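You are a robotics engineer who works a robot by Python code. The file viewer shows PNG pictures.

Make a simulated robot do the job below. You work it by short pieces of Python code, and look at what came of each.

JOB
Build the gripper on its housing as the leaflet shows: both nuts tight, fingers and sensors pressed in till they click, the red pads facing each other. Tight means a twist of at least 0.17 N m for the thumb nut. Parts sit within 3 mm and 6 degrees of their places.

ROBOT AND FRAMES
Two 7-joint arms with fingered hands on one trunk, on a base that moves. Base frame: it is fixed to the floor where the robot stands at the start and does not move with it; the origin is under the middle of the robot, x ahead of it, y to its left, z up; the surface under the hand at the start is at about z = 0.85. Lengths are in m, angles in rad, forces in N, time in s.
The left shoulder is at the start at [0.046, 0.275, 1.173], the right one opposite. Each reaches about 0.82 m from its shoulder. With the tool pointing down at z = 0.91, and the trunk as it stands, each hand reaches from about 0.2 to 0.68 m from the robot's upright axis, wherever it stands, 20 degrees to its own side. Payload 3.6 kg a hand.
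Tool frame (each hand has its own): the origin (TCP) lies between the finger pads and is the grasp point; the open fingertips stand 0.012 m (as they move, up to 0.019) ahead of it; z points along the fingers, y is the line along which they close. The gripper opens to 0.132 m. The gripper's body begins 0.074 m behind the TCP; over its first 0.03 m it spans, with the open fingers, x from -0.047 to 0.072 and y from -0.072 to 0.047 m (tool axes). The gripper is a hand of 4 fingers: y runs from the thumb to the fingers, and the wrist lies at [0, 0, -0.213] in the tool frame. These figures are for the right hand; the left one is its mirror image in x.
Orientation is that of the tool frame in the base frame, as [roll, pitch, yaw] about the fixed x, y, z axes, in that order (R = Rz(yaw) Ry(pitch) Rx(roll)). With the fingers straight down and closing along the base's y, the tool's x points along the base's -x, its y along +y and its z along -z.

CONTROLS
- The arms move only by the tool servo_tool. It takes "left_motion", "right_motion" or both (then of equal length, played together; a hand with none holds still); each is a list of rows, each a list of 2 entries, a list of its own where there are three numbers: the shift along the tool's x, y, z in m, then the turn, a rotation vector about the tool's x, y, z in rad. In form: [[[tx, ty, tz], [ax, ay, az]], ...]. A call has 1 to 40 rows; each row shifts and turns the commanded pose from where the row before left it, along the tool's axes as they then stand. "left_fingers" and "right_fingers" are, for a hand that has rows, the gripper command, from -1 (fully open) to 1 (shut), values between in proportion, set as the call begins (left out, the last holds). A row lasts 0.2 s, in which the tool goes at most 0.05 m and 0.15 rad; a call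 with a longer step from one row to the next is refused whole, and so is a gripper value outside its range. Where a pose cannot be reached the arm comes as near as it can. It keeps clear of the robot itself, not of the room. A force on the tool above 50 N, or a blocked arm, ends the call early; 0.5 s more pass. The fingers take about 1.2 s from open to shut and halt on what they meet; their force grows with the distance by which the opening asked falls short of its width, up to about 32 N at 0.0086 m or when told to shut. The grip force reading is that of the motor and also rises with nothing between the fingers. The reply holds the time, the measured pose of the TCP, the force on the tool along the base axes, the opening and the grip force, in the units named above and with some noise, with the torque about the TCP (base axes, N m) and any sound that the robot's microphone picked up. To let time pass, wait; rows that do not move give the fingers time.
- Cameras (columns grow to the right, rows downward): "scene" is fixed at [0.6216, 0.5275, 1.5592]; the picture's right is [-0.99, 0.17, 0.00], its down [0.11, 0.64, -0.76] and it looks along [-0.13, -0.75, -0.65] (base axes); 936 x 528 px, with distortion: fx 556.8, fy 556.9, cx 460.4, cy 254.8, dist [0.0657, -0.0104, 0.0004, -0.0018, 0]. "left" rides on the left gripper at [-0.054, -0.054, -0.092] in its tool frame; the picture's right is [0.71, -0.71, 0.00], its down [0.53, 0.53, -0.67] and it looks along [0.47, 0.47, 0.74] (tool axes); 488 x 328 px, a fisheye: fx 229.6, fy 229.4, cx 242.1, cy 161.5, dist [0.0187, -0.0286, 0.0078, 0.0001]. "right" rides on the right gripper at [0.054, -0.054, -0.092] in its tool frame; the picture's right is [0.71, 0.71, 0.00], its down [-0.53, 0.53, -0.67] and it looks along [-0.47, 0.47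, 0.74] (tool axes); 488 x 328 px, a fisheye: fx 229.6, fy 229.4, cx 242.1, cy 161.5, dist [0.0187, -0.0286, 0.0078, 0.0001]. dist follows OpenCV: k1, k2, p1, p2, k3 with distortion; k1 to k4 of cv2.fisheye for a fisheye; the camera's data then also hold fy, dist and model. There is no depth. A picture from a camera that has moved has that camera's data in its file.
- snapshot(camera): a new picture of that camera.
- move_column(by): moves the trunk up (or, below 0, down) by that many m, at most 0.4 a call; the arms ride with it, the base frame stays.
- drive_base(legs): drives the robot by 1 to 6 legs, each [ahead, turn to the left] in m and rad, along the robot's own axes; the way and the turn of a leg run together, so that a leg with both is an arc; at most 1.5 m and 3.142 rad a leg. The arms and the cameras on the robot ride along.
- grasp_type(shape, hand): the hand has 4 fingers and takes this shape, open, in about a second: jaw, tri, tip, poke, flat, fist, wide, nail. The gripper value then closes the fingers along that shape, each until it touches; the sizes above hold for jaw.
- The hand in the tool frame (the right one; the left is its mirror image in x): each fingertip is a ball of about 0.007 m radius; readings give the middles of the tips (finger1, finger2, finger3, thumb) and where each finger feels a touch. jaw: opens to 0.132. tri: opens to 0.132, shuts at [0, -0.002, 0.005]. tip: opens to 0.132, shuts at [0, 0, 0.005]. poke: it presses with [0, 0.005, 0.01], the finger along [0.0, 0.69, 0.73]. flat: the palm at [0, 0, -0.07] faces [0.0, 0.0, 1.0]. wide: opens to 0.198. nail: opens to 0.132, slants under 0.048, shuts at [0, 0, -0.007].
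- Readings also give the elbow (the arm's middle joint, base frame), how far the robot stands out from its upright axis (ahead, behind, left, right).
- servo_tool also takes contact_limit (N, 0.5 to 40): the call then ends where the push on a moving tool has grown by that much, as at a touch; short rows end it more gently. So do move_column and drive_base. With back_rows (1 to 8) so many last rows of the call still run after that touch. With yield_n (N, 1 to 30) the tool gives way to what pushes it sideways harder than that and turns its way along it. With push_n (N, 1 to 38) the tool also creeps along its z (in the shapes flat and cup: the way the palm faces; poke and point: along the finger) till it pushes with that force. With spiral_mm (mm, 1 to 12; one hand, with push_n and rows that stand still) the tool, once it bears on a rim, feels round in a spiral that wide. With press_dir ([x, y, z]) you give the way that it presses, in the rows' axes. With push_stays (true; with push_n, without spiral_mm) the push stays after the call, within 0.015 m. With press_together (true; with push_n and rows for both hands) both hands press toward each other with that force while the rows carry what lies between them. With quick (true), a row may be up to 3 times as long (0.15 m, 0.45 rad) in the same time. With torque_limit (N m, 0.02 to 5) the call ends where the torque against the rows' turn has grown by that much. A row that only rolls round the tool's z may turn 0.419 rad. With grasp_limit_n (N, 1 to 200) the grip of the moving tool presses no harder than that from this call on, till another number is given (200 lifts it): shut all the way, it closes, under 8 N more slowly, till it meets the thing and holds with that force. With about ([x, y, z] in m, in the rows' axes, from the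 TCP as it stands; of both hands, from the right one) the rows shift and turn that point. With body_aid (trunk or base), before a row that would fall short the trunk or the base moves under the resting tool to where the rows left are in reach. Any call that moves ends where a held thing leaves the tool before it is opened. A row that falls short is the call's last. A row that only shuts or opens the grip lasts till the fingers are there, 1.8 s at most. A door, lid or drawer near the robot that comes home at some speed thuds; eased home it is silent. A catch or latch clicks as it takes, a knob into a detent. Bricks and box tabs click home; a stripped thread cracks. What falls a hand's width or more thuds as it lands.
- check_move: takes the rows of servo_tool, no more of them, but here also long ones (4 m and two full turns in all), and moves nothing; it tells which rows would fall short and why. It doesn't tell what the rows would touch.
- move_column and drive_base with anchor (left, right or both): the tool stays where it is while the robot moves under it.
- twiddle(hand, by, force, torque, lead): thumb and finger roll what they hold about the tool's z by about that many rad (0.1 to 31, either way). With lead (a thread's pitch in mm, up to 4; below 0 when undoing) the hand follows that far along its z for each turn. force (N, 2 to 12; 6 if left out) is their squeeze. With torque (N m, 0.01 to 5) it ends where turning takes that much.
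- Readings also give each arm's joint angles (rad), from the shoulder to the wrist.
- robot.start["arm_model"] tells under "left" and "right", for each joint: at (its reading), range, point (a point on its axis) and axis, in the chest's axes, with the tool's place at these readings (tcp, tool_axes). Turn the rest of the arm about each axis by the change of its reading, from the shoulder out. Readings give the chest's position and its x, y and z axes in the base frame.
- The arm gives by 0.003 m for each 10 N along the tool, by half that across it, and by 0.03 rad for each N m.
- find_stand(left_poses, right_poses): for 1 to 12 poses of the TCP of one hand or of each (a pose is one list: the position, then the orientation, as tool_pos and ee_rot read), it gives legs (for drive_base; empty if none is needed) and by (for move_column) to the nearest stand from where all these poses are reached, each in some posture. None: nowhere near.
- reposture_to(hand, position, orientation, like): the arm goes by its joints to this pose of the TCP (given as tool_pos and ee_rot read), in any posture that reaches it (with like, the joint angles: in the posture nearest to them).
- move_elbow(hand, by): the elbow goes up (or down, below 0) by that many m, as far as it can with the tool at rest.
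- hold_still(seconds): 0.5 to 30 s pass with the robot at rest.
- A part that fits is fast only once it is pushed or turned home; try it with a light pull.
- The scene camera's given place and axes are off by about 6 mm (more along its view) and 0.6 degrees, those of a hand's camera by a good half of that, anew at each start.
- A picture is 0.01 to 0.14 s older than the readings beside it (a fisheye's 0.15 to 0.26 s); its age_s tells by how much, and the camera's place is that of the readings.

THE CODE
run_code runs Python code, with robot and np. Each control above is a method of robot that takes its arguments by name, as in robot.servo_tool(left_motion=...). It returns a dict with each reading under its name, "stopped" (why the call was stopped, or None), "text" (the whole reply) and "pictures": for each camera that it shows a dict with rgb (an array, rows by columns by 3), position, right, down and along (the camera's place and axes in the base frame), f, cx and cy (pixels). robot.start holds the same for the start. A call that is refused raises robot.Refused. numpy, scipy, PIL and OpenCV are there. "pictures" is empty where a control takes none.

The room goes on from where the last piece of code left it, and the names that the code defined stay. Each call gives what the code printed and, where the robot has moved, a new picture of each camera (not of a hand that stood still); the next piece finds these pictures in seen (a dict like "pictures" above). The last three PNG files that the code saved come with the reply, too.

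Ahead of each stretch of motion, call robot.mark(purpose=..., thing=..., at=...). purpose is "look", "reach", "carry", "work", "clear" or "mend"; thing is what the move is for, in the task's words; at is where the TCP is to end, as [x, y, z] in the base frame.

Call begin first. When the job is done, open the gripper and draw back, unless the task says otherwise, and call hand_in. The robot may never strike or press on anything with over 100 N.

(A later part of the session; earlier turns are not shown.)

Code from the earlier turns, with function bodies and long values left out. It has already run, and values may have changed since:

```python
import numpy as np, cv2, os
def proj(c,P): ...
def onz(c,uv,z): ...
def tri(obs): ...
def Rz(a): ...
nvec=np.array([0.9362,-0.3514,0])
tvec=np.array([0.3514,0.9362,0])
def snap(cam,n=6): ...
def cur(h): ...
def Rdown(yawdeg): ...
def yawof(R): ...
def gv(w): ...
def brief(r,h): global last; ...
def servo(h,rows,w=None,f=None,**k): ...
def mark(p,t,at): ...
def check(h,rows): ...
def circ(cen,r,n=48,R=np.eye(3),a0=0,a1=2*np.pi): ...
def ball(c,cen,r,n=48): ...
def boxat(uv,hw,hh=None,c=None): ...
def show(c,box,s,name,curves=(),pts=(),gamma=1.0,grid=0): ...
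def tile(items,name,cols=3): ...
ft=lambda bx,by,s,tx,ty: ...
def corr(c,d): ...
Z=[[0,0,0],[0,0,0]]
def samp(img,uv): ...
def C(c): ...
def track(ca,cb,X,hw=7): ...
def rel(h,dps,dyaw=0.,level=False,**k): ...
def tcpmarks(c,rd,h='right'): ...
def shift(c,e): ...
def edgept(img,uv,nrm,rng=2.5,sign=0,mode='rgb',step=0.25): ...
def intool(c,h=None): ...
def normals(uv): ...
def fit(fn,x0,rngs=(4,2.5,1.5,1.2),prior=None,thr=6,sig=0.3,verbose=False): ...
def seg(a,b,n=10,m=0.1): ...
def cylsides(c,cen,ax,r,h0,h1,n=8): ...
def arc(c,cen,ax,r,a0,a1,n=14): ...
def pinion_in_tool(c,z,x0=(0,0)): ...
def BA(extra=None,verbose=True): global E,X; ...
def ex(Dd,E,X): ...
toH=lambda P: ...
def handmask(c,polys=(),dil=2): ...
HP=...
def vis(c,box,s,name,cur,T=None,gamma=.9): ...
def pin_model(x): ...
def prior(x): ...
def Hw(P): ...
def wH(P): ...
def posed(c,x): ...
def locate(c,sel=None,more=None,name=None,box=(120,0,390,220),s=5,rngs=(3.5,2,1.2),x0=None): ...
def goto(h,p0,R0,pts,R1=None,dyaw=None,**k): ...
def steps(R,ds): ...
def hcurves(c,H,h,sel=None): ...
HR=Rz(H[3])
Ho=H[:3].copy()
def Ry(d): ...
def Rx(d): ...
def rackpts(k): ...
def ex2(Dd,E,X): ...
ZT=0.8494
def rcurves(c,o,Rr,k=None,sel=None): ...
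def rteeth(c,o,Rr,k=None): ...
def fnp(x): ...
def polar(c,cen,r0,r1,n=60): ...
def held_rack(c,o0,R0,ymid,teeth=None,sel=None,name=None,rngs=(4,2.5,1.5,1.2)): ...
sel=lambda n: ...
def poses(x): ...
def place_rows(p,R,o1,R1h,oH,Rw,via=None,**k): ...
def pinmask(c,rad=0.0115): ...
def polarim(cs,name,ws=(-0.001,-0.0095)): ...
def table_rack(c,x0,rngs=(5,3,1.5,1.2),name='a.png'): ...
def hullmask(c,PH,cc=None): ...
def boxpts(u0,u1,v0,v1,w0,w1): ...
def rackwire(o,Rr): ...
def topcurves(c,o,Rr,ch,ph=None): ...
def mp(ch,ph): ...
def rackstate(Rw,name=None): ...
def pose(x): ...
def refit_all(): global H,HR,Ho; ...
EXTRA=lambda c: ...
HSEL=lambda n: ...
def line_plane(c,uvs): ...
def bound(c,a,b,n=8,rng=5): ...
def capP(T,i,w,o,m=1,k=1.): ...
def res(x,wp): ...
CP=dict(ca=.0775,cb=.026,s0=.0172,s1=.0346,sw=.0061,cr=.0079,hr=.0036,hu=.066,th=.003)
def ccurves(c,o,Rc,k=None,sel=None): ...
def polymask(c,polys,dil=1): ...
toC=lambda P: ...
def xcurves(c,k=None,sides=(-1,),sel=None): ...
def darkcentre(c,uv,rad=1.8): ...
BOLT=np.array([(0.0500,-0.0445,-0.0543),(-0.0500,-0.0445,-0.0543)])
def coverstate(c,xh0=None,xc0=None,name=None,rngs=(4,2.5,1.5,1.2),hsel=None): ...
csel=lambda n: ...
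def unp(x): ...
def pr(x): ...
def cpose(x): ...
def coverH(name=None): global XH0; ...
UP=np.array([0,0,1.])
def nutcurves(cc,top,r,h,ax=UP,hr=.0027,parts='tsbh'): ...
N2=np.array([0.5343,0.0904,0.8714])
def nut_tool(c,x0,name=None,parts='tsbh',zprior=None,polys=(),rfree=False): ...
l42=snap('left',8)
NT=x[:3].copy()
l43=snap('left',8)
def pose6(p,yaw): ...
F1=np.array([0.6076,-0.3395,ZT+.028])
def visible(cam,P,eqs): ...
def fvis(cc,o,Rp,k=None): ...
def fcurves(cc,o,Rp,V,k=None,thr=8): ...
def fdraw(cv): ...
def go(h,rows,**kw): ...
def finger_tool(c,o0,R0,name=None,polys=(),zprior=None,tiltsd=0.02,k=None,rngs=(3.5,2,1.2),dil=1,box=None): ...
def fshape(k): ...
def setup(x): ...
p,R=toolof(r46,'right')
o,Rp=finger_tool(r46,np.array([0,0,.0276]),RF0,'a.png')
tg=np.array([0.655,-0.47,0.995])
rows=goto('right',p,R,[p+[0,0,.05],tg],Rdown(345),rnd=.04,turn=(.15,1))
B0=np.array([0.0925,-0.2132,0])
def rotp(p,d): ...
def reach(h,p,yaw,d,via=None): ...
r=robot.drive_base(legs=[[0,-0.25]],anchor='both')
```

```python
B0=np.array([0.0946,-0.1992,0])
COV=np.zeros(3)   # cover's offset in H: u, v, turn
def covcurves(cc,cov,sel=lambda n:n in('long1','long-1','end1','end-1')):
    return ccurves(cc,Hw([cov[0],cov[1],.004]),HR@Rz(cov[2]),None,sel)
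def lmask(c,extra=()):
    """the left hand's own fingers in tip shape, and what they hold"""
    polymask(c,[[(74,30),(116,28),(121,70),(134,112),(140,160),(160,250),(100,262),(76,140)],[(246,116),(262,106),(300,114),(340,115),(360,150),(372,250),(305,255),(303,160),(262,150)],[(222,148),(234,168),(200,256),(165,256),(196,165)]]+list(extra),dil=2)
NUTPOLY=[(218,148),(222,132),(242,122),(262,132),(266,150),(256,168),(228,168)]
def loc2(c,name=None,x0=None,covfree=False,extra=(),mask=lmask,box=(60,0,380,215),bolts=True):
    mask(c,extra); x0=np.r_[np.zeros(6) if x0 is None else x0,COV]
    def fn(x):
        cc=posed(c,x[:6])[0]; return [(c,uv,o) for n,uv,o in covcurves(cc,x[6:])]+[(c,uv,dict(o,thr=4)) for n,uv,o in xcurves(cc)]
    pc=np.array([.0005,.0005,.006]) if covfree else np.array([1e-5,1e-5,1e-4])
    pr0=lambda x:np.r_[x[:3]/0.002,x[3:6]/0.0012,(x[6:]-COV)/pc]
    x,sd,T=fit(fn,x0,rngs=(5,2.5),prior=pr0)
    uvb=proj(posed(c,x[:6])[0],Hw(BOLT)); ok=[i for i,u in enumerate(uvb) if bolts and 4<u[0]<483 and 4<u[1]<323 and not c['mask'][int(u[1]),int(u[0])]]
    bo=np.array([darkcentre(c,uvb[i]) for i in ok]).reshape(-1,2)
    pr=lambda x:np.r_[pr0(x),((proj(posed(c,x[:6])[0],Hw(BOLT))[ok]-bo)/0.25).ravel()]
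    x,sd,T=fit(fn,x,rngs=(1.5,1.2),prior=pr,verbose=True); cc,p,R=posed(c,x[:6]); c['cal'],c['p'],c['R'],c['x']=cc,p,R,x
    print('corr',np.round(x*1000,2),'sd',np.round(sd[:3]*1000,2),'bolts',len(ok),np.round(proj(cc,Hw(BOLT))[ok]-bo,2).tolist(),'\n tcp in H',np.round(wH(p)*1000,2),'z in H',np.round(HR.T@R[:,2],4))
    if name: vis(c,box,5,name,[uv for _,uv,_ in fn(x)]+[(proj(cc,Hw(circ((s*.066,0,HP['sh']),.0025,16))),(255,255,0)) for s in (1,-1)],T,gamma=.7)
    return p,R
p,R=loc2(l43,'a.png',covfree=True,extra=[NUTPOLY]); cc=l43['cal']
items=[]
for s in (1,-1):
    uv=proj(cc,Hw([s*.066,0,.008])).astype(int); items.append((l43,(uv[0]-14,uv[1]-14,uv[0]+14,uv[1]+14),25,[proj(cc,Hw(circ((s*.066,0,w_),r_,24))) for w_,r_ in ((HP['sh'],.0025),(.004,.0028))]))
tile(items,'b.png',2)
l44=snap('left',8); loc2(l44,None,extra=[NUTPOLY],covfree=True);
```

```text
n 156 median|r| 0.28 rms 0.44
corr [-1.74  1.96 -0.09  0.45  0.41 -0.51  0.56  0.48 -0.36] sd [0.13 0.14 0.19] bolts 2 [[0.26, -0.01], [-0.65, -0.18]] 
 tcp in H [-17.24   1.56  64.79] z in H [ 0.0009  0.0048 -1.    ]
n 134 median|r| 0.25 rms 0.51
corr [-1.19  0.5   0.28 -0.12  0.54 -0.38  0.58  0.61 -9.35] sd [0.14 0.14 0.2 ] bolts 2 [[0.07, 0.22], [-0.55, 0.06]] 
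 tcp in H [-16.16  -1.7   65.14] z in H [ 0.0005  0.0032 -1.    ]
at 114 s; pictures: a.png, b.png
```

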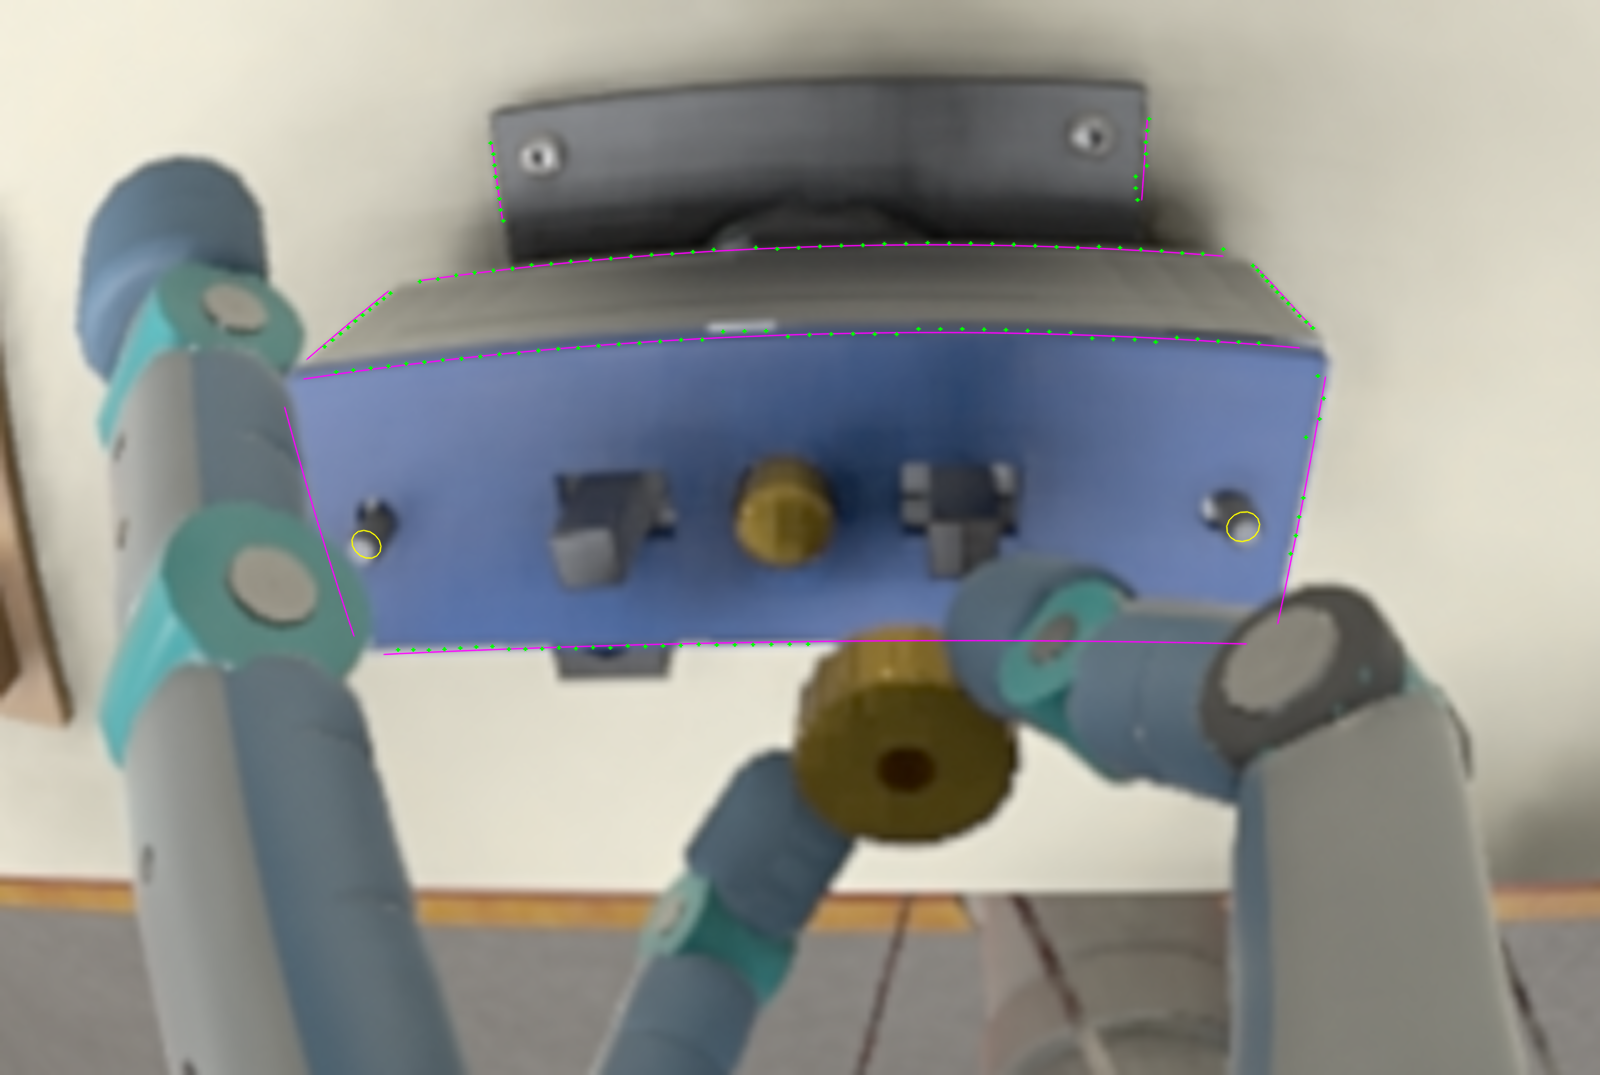

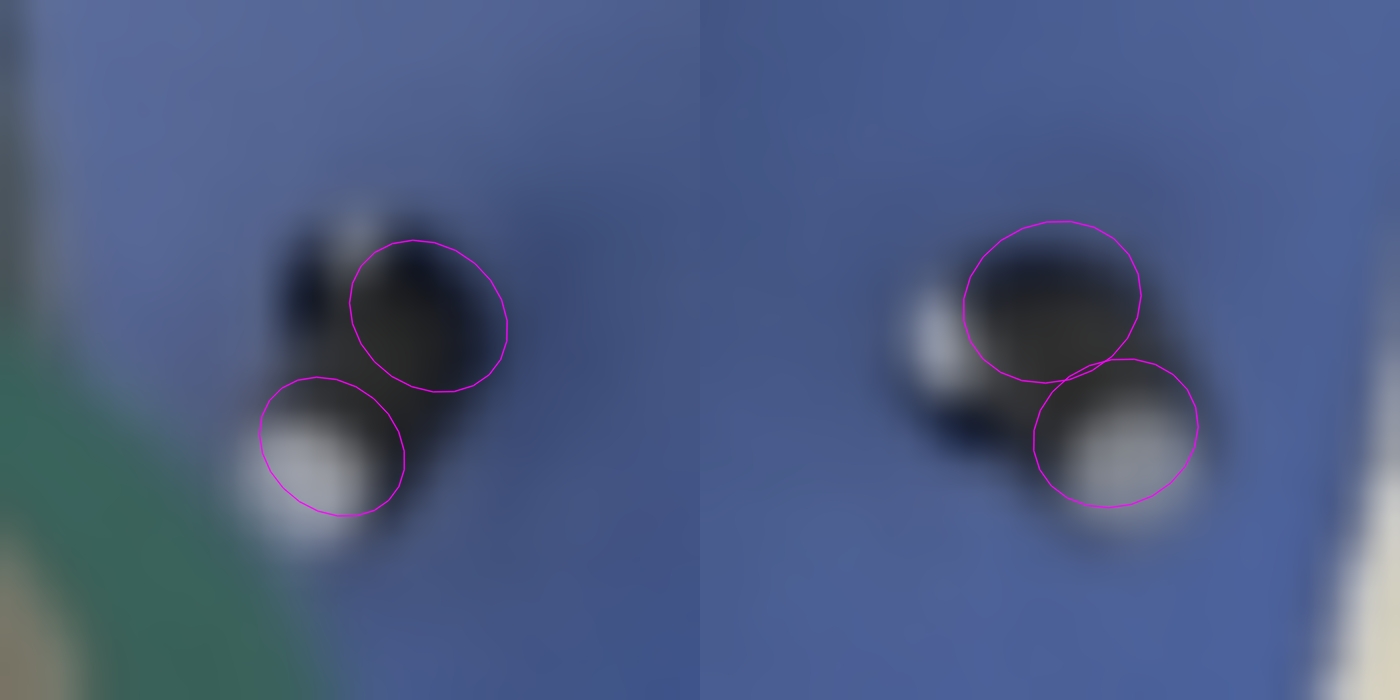

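```python
def covcurves(cc,cov):
    o=Hw([cov[0],cov[1],.004]); Rc=HR@Rz(cov[2]); cl=Rc.T@(cc['position']-o); out=[]; a,b=CP['ca'],CP['cb']; B=dict(mode=(-0.3,0,1))
    for s in (1,-1):
        w=-.004 if cl[1]*s>b else 0; out.append((f'long{s}',proj(cc,seg((-a,s*b,w),(a,s*b,w),50,.03)@Rc.T+o),B))
        w=-.004 if cl[0]*s>a else 0; out.append((f'end{s}',proj(cc,seg((s*a,-b,w),(s*a,b,w),16,.08)@Rc.T+o),B))
    return out
loc2(l43,None,extra=[NUTPOLY],covfree=True); p,R=loc2(l44,None,extra=[NUTPOLY],covfree=True)
tg=Hw([-.066,0,.049])
rows=goto('left',p,R,[Hw([-.055,0,.062]),tg],Rdown(203.8),rnd=0.015,vmax=0.02)
r=go('left',rows+[Z,Z])
l45=snap('left',10); sc45=snap('scene',8)
p,R=loc2(l45,'a.png',extra=[NUTPOLY],covfree=True,x0=l44['x'][:6])
x=nut_tool(l45,NT,'b.png')
```

```text
n 160 median|r| 0.21 rms 0.45
corr [-1.25  1.73  1.75  0.72  2.31 -1.37  1.13  1.81 -1.83] sd [0.13 0.14 0.2 ] bolts 2 [[0.71, 0.04], [-1.08, -0.19]] 
 tcp in H [-17.28   1.02  66.63] z in H [ 0.0005  0.0066 -1.    ]
n 152 median|r| 0.28 rms 0.54
corr [ -1.23   0.45   0.21   0.24   0.44   0.2    0.34   0.33 -35.88] sd [0.14 0.14 0.2 ] bolts 2 [[0.07, 0.17], [-0.52, 0.07]] 
 tcp in H [-16.22  -1.67  65.07] z in H [ 0.0009  0.0032 -1.    ]
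t 115.4 stopped: None | tool_pos=[0.4229, -0.295, 0.9638] wrist_force=[0.2, -0.3, -1.2] moment=[0.02, -0.01, 0.03] width=0.0199 gripper_force=4.2 joint angles=[1.765, 0.099, -1.346, 1.497, -1.466, 1.477, 0.518]
   > left_touch: [-, [-0.0007, 0.0123, 0.0051], -, [0.0015, -0.0106, 0.0052]]
   > right_touch: [-, [-0.0003, 0.0095, 0.0047], -, [-0.0001, -0.0081, 0.0054]]
   > left joints allow a turn about the tool's z of: [3.491, -2.443]
   pose [ 0.4235 -0.295   0.9622] yaw 203.95 z [-0.0035  0.0011 -1.    ] tips [[-0.0873, -0.0001, -0.0018], [0.0006, 0.0161, 0.0053], [0.0817, -0.0001, 0.0009], [0.0008, -0.0161, 0.0042]]
n 106 median|r| 0.22 rms 0.51
corr [-1.06  0.46  1.27 -1.14  1.45 -0.68  0.75 -0.77 -7.47] sd [0.14 0.1  0.23] bolts 1 [[-0.37, -0.13]] 
 tcp in H [-65.61  -0.56  49.31] z in H [-0.0018  0.0046 -1.    ]
n 49 median|r| 0.32 rms 0.53
nut top in tool mm [-0.56 -0.74 -0.71] tilt deg [2.8 0.7] r 12.08 sd [ 0.33  0.33  0.56  9.53 10.15  0.05]
at 115 s; pictures: scene, left, a.png, b.png
```

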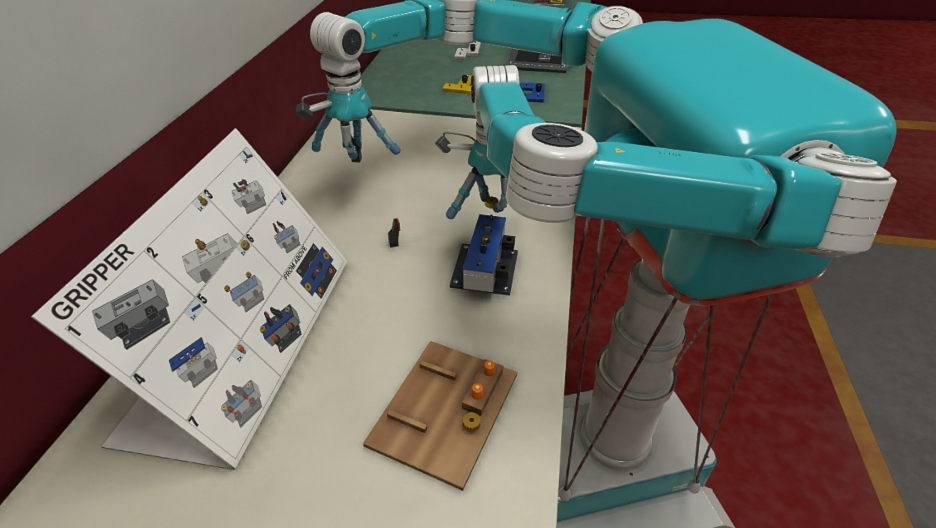

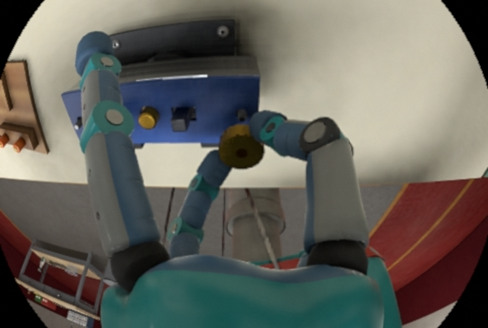

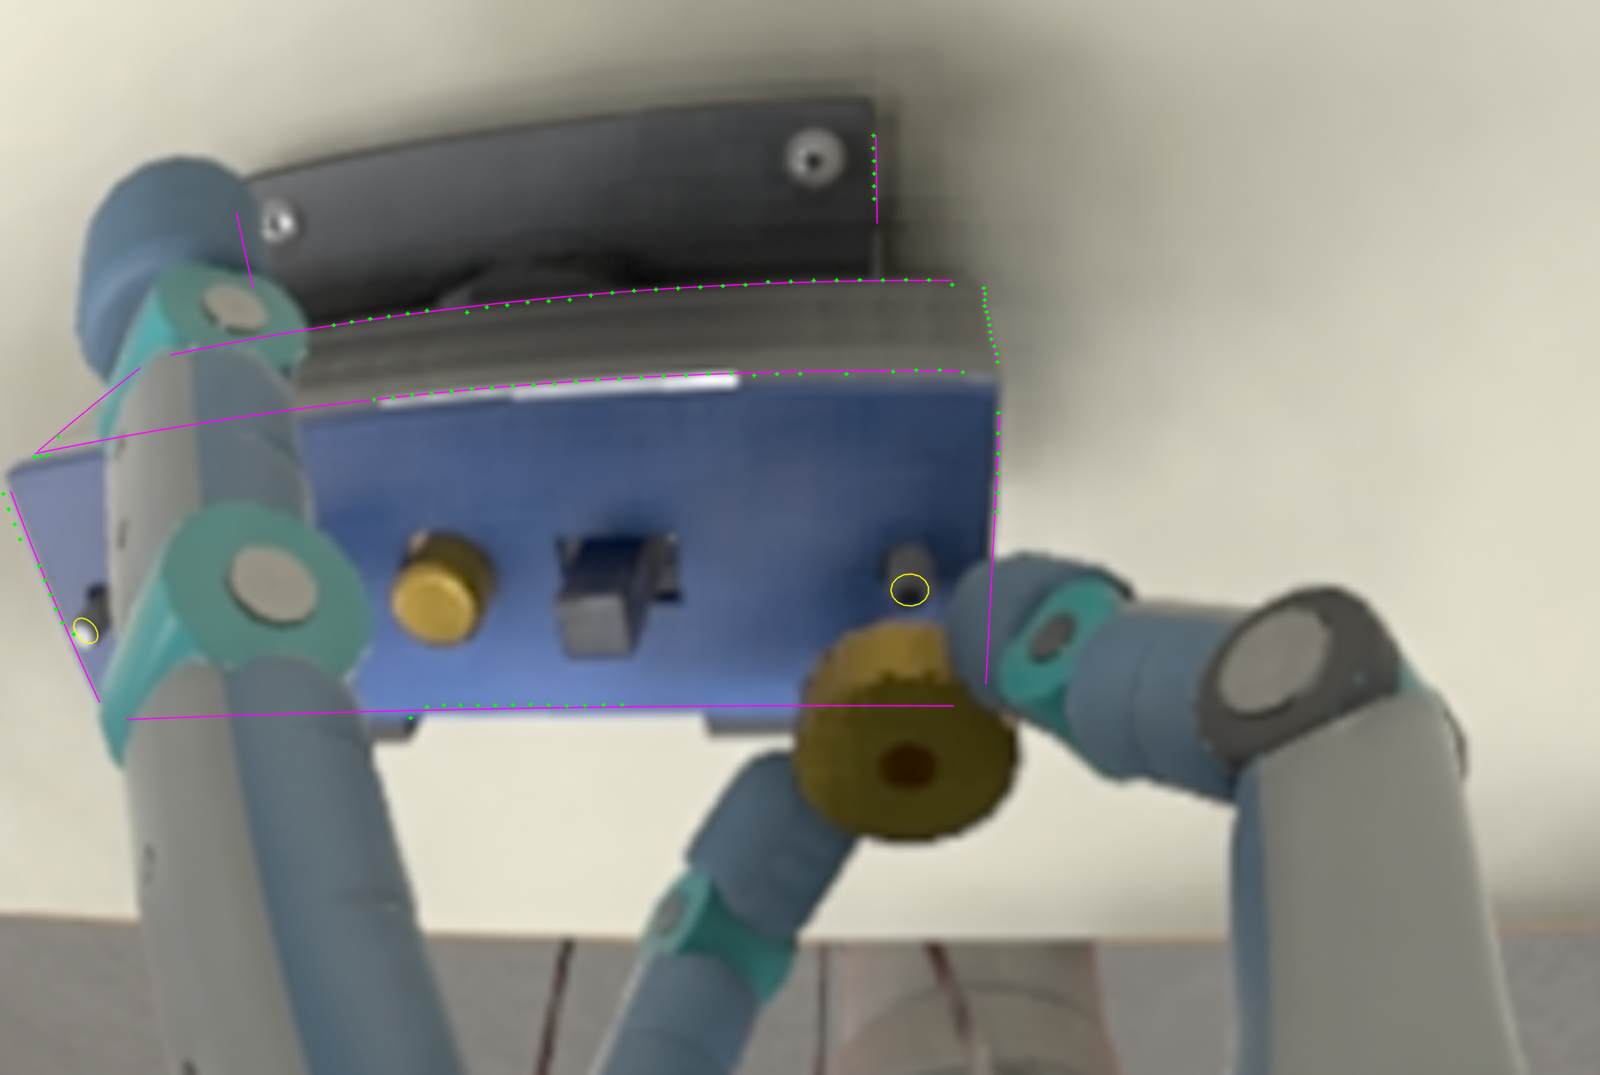

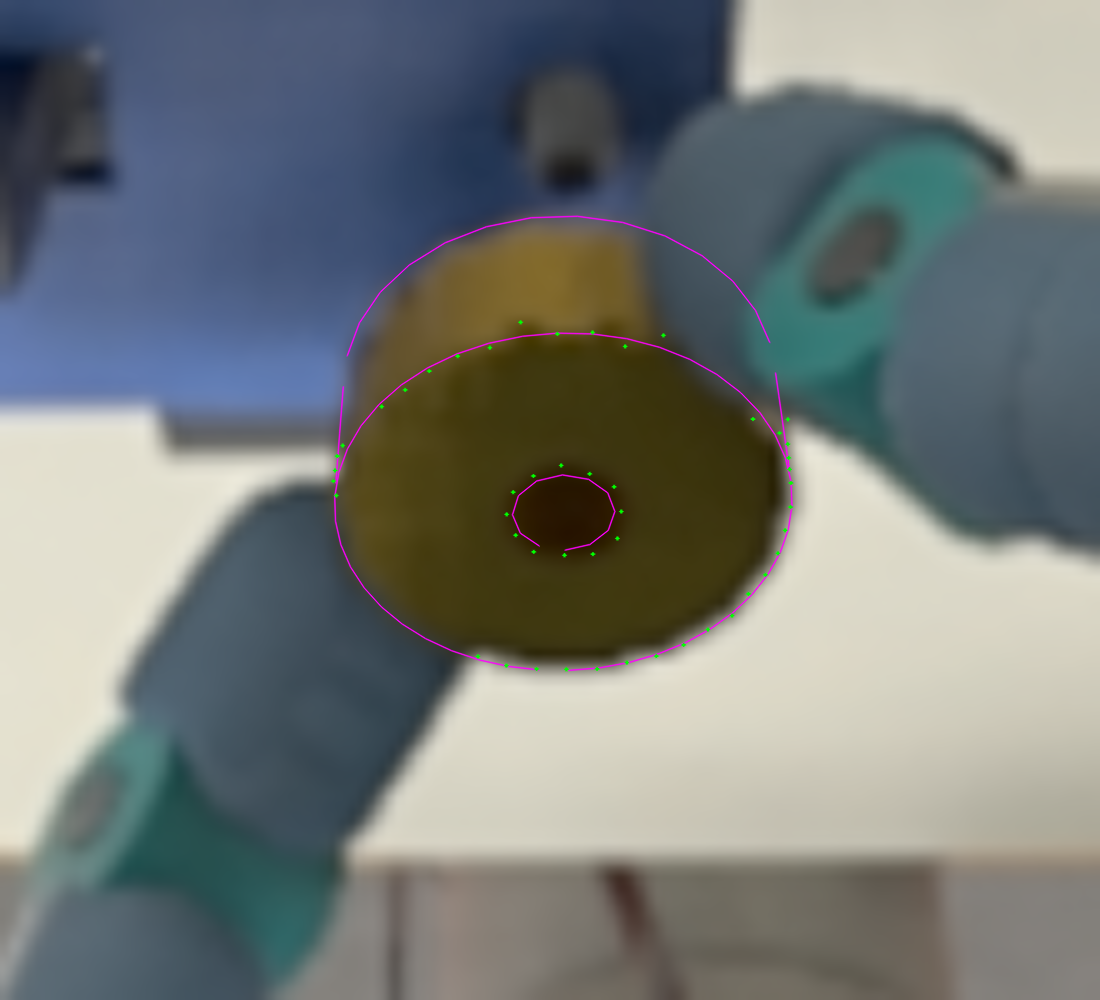

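```python
def covcurves(cc,cov):
    o=Hw([cov[0],cov[1],.004]); Rc=HR@Rz(cov[2]); cl=Rc.T@(cc['position']-o); out=[]; a,b=CP['ca'],CP['cb']; RB_=dict(mode=(1,0,-.6),thr=8)
    for s in (1,-1):
        near=cl[1]*s>b; w=-.004 if near else 0; out.append((f'long{s}',proj(cc,seg((-a,s*b,w),(a,s*b,w),50,.03)@Rc.T+o),dict(RB_,w=0.3) if near else dict(thr=15)))
        near=cl[0]*s>a; w=-.004 if near else 0; out.append((f'end{s}',proj(cc,seg((s*a,-b,w),(s*a,b,w),16,.08)@Rc.T+o),dict(RB_,w=0.3) if near else dict(thr=15)))
    return out
def studtop(c,uv,rad=2.6,bright=True):
    uv=np.array(uv,float)
    for _ in range(8):
        gg=np.stack(np.meshgrid(np.arange(-rad,rad+.01,.2),np.arange(-rad,rad+.01,.2)),-1).reshape(-1,2); gg=gg[np.hypot(*gg.T)<=rad]
        v=samp(c['rgbf'],uv+gg)[:,:2].mean(1)*(1 if bright else -1); w=np.clip(v-np.percentile(v,45),0,None); uv=uv+(gg*w[:,None]).sum(0)/w.sum()
    return uv
for c in (l43,l44,l45):
    loc2(c,'a.png' if c is l45 else None,extra=[NUTPOLY],covfree=True,x0=np.array([-1.3,1,0.3,0,.5,-.3])/1000)
    cc=c['cal']
    for s in (1,-1):
        if c is l44 and s==1: continue
        uv=studtop(c,proj(cc,Hw([s*.066,0,.0143])),bright=not(c is l45 and s==-1)); c[f'st{s}']=uv; print('   stud',s,uv.round(2),np.round(wH(onz(cc,uv,Ho[2]+.0143))*1000,2))
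print(wH(tri([(l43['cal'],l43['st-1']),(l45['cal'],l45['st-1'])])[0])*1000,wH(tri([(l43['cal'],l43['st1']),(l45['cal'],l45['st1'])])[0])*1000)
cc=l45['cal']; uv=proj(cc,Hw([-.066,0,.008])).astype(int)
show(l45,(uv[0]-24,uv[1]-18,uv[0]+24,uv[1]+18),25,'b.png',[proj(cc,Hw(circ((-.066,0,w_),r_,24))) for w_,r_ in ((.0143,.0018),(.0125,.003),(.004,.003))],[l45['st-1']],gamma=.6);
```

```text
n 162 median|r| 0.28 rms 0.38
corr [-1.71  1.94 -0.03  0.53  0.65 -0.48  0.52  0.62 -4.81] sd [0.14 0.14 0.21] bolts 2 [[0.27, -0.01], [-0.66, -0.18]] 
 tcp in H [-17.24   1.52  64.85] z in H [ 0.0009  0.005  -1.    ]
   stud 1 [131.63 109.79] [66.22  0.07 14.3 ]
   stud -1 [308.86 106.35] [-66.11   0.15  14.3 ]
n 159 median|r| 0.23 rms 0.33
corr [-1.14  0.45  0.41  0.15  0.8  -0.58  0.44  0.49 -3.66] sd [0.14 0.14 0.21] bolts 2 [[0.11, 0.23], [-0.58, 0.06]] 
 tcp in H [-16.18  -1.76  65.28] z in H [ 0.0007  0.0035 -1.    ]
   stud -1 [309.52 110.18] [-66.23   0.11  14.3 ]
n 118 median|r| 0.21 rms 0.35
corr [ -1.23   0.41   0.88  -0.23   0.21  -0.76   0.75   0.55 -11.94] sd [0.13 0.1  0.19] bolts 1 [[-0.37, -0.13]] 
 tcp in H [-65.71  -0.42  48.92] z in H [-0.0005  0.0038 -1.    ]
   stud 1 [ 75.9  126.98] [65.15 -0.1  14.3 ]
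   stud -1 [241.57 119.19] [-66.13  -0.07  14.3 ]
[-66.1451   0.1617  14.1012] [67.662   1.4096 11.8738]
at 115 s; pictures: a.png, b.png
```

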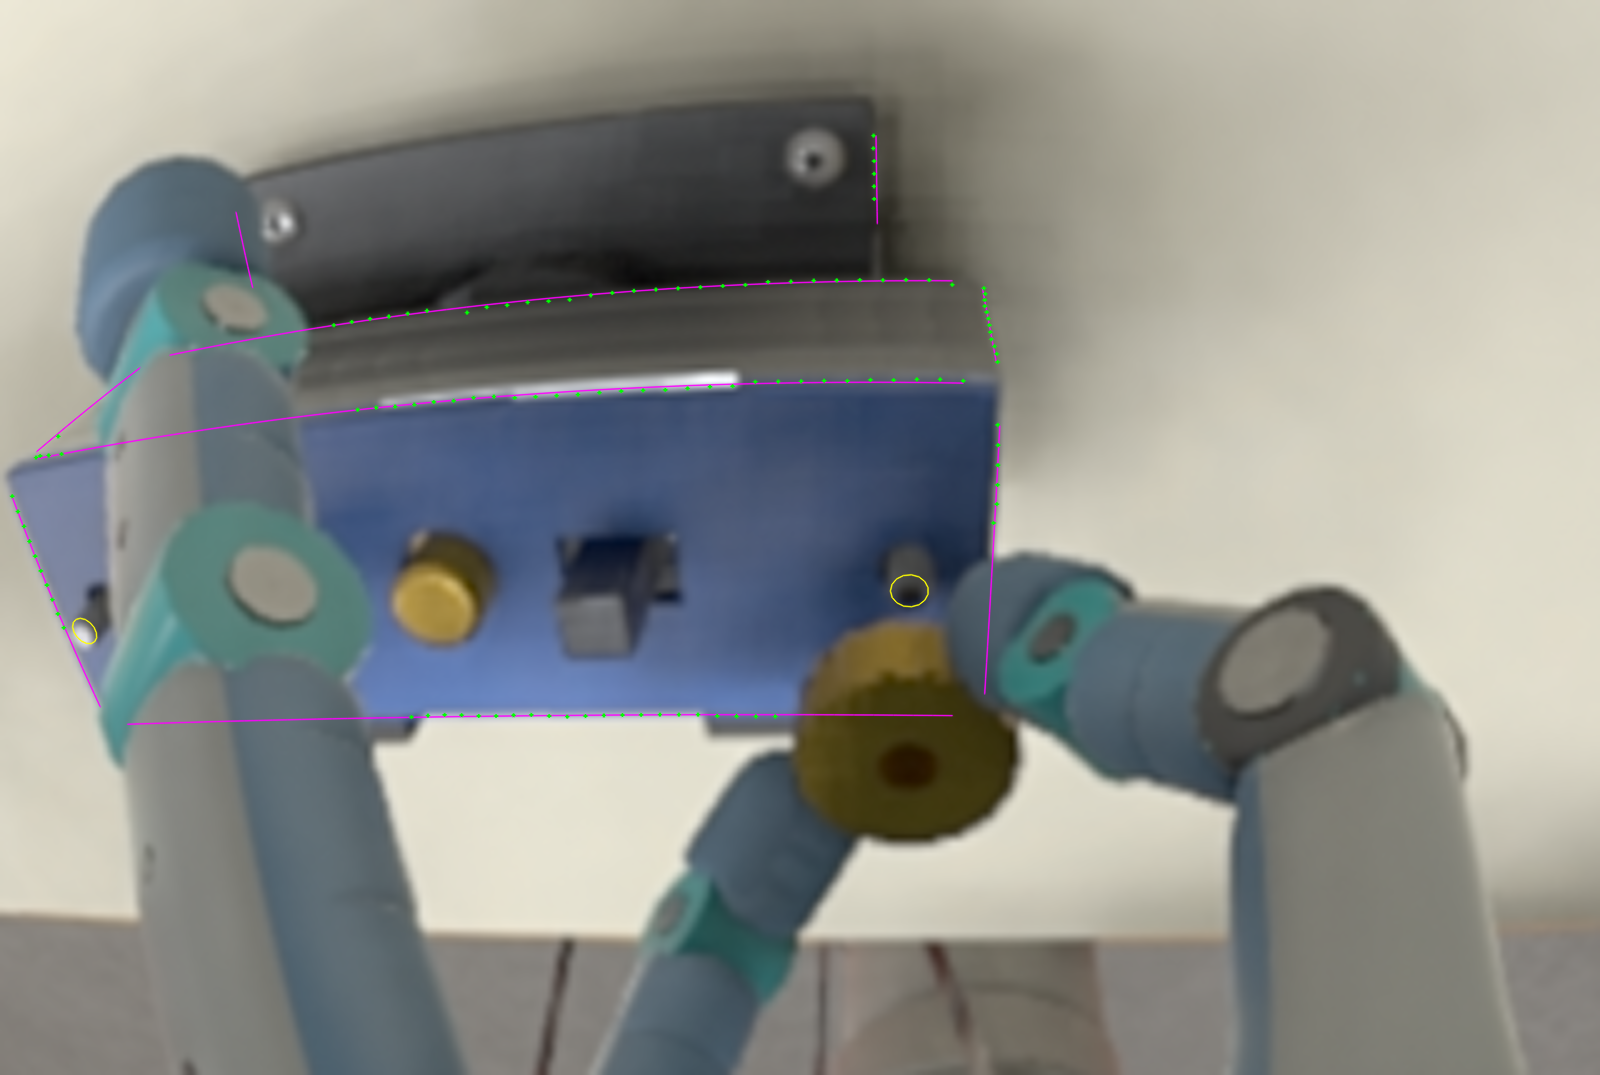

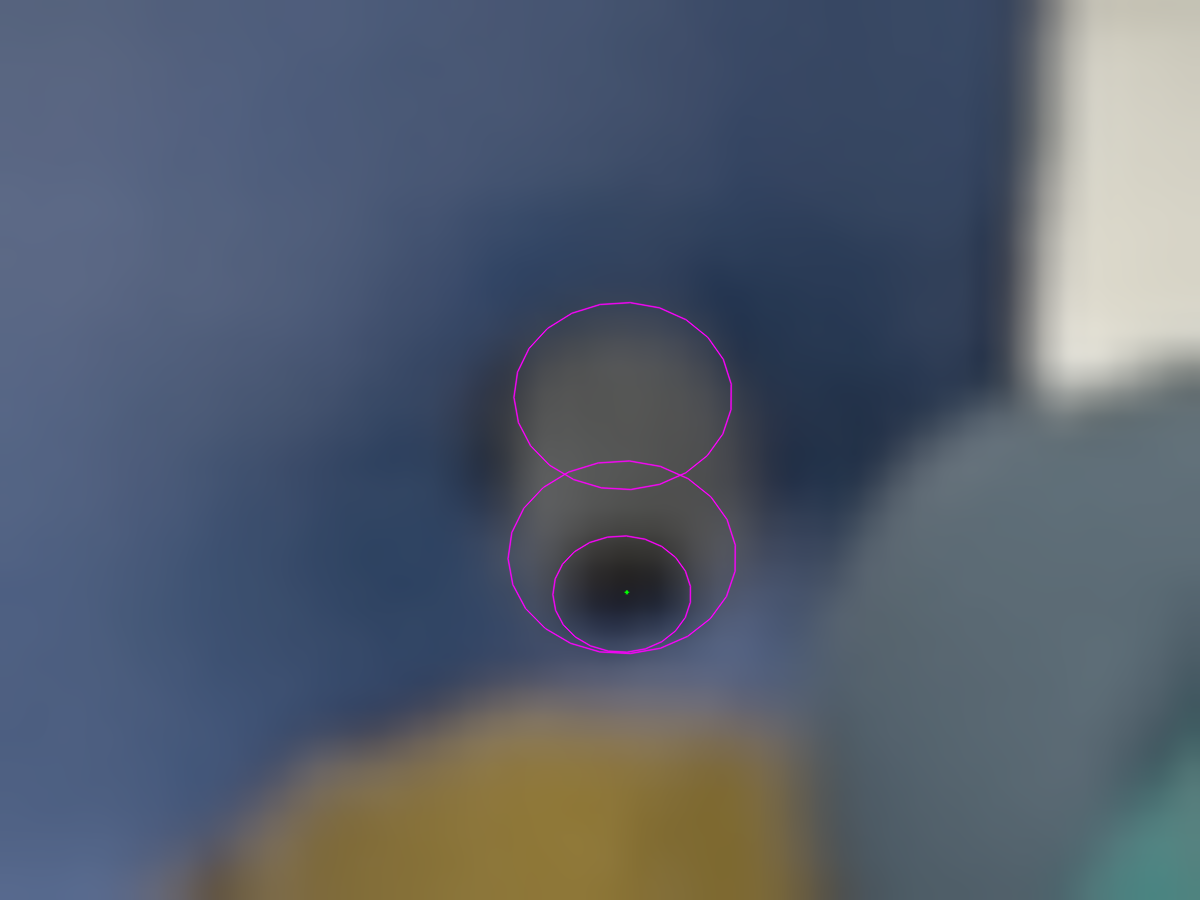

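```python
COV=np.array([.0005,.00055,-.005]); ST=.0141
p,R=l45['p'],l45['R']
mark('carry','thumb nut',Hw([-.066,0,.026]))
rows=steps(R,[HR@np.array(d) for d in [(-.0003,.0003,-.005),(0,0,-.007),(0,0,-.004),(0,0,-.002)]])
r=go('left',rows+[Z,Z])
l46=snap('left',10)
p,R=loc2(l46,'a.png',extra=[NUTPOLY],x0=l45['x'][:6])
NT=np.array([.0002,0,.0005]); print('nut bottom in H',wH(p+R@(NT+[0,0,.014]))*1000, 'hole px',darkcentre(l46,(241.3,153),5),darkcentre(l45,(241.3,153),5),darkcentre(l42,(241.3,153),5))
```

```text
t 117.1 stopped: None | tool_pos=[0.4228, -0.2952, 0.9442] wrist_force=[0.3, 0.0, -0.5] moment=[-0.04, 0.01, 0.02] width=0.0199 gripper_force=4.4 joint angles=[1.738, 0.089, -1.375, 1.499, -1.492, 1.45, 0.524]
   > left_touch: [-, [-0.0005, 0.0119, 0.0051], -, [0.0008, -0.0117, 0.0054]]
   > right_touch: [-, [0.0005, 0.0089, 0.0052], -, [0.0004, -0.0078, 0.0055]]
   > left joints allow a turn about the tool's z of: [3.491, -2.443]
   pose [ 0.4221 -0.2951  0.9441] yaw 203.85 z [-0.0031  0.0005 -1.    ] tips [[-0.0873, -0.0001, -0.0018], [0.0006, 0.0161, 0.0053], [0.0817, -0.0001, 0.0009], [0.0008, -0.0161, 0.0042]]
n 122 median|r| 0.28 rms 0.4
corr [-1.13  0.42  0.54 -0.81 -1.02 -1.55  0.5   0.55 -5.  ] sd [0.11 0.08 0.14] bolts 1 [[-0.66, 0.21]] 
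 tcp in H [-66.31   0.76  30.53] z in H [-0.0011  0.0018 -1.    ]
nut bottom in H [-66.4669   0.9261  16.0257] hole px [241.1749 152.4049] [241.4559 152.8176] [243.5243 152.7342]
at 117 s; pictures: scene, left, a.png
```

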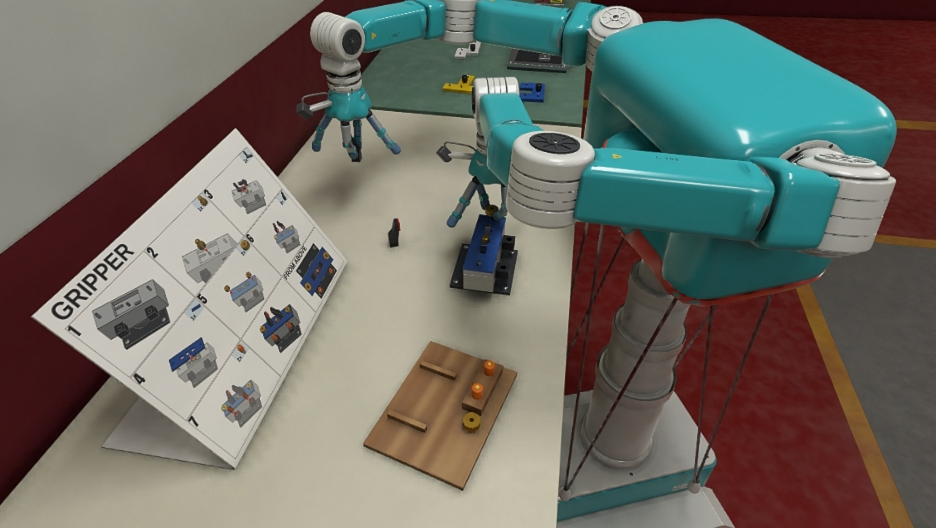

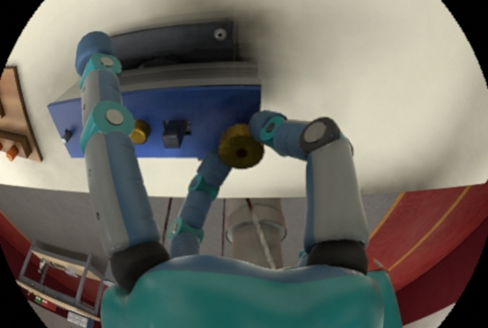

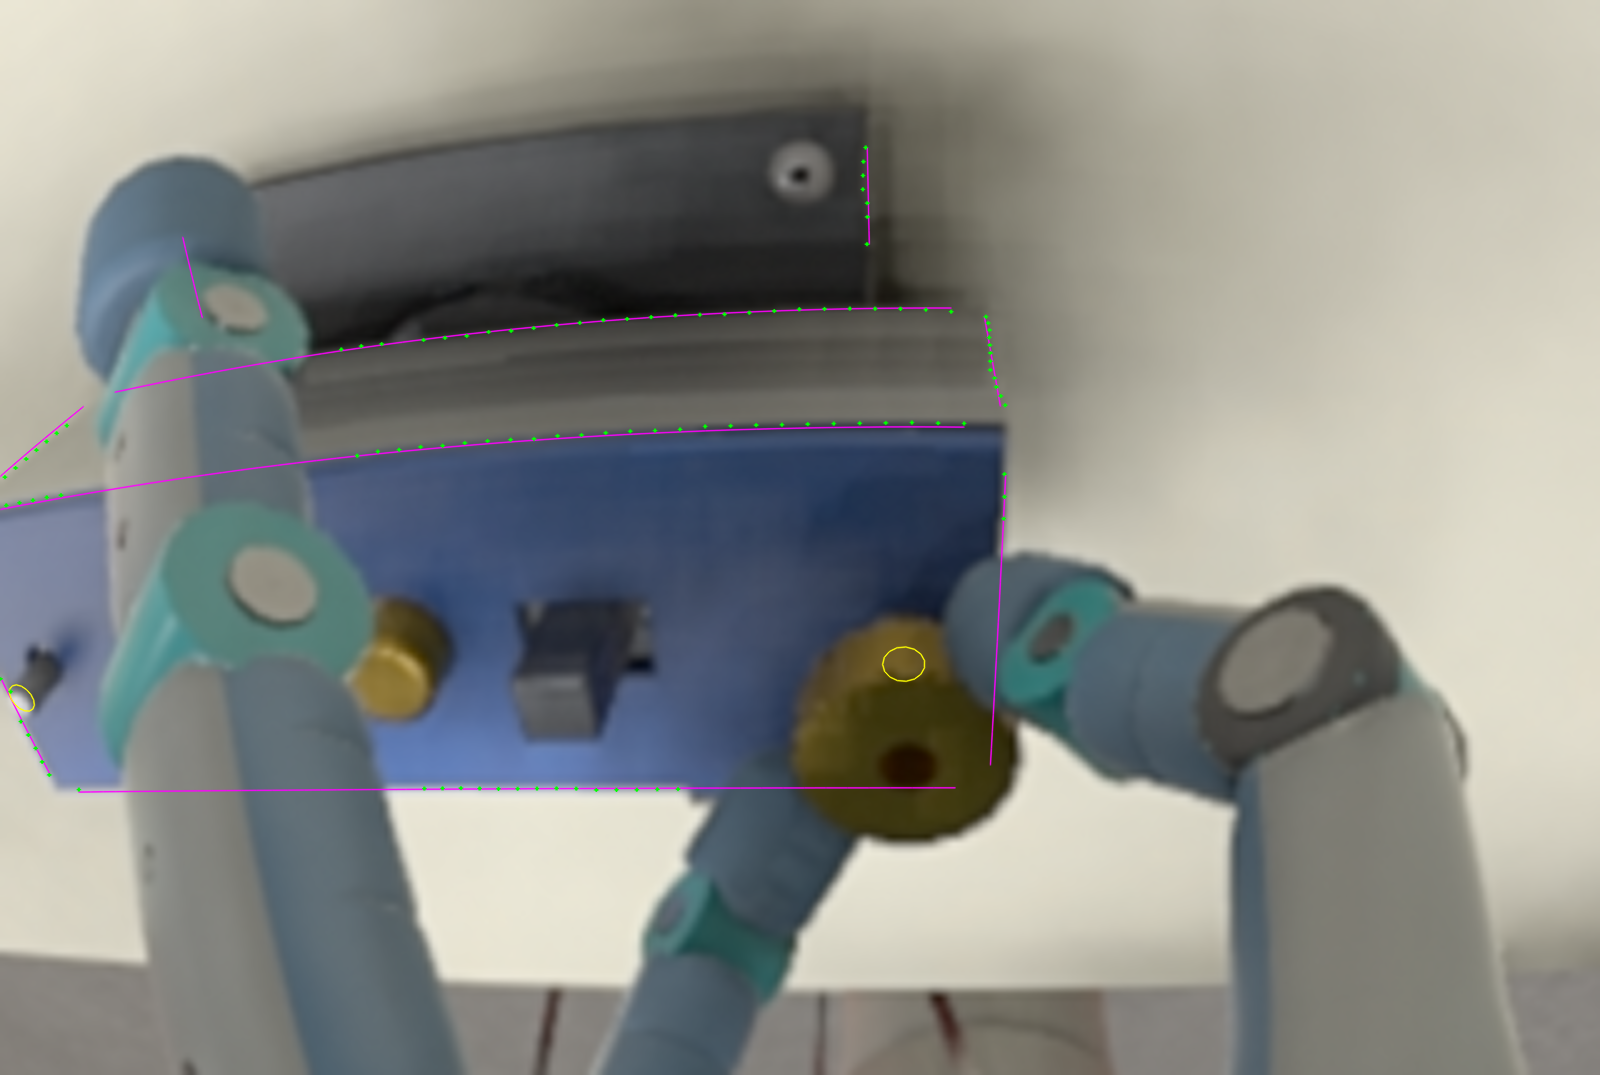

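```python
rows=steps(R,[HR@np.array(d) for d in [(.0003,-.0007,-.0005),(0,0,-.001),(0,0,-.001),(0,0,-.001),(0,0,-.001),(0,0,-.001),(0,0,-.001),(0,0,-.001)]])
r=go('left',rows+[Z,Z],contact_limit=2.5)
r=robot.hold_still(seconds=0.5); brief(r,'left')
l47=snap('left',10)
p,R=loc2(l47,'a.png',extra=[NUTPOLY],x0=l46['x'][:6])
print('nut bottom in H',wH(p+R@(NT+[0,0,.014]))*1000, 'hole px',darkcentre(l47,(241.3,153),5))
x=nut_tool(l47,NT,'b.png')
```

```text
t 119.2 stopped: None | tool_pos=[0.4232, -0.2955, 0.9377] wrist_force=[-0.5, 1.4, -1.1] moment=[0.01, -0.01, 0.01] width=0.0206 gripper_force=4.0 joint angles=[1.73, 0.082, -1.386, 1.492, -1.501, 1.442, 0.522]
   > left_touch: [-, [-0.0004, 0.0122, 0.0053], -, [0.0007, -0.0119, 0.0054]]
   > right_touch: [-, [0.0, 0.0091, 0.0053], -, [0.0003, -0.0086, 0.0051]]
   > left joints allow a turn about the tool's z of: [3.491, -2.443]
   pose [ 0.4238 -0.2962  0.9377] yaw 203.75 z [-0.0032  0.0019 -1.    ] tips [[-0.0873, -0.0001, -0.0018], [0.0, 0.0177, 0.0052], [0.0817, -0.0001, 0.0009], [0.0008, -0.0161, 0.0042]]
t 119.7 stopped: None | tool_pos=[0.4232, -0.2956, 0.9377] wrist_force=[0.4, 0.5, -1.7] moment=[0.0, -0.02, -0.01] width=0.0206 gripper_force=3.7 joint angles=[1.73, 0.082, -1.386, 1.492, -1.501, 1.442, 0.522]
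   > left_touch: [-, [-0.0009, 0.0121, 0.0045], -, [0.0009, -0.0112, 0.0045]]
   > right_touch: [-, [-0.001, 0.0096, 0.0054], -, [-0.0003, -0.0082, 0.005]]
   pose [ 0.4237 -0.2963  0.9378] yaw 203.74 z [-0.0031  0.0019 -1.    ] tips [[-0.0873, -0.0001, -0.0018], [0.0, 0.0177, 0.0052], [0.0817, -0.0001, 0.0009], [0.0008, -0.0161, 0.0042]]
n 120 median|r| 0.34 rms 0.52
corr [-1.84  1.32 -0.35 -0.28  0.45 -1.54  0.5   0.55 -5.01] sd [0.1  0.08 0.14] bolts 1 [[-0.64, -0.01]] 
 tcp in H [-66.27  -0.24  23.28] z in H [ 0.0002  0.0039 -1.    ]
nut bottom in H [-66.4104  -0.0379   8.7795] hole px [239.7468 152.5666]
n 52 median|r| 0.3 rms 0.54
nut top in tool mm [-0.01  0.03  0.35] tilt deg [1.6 0. ] r 12.08 sd [0.32 0.32 0.54 9.23 9.55 0.05]
at 120 s; pictures: scene, left, a.png, b.png
```

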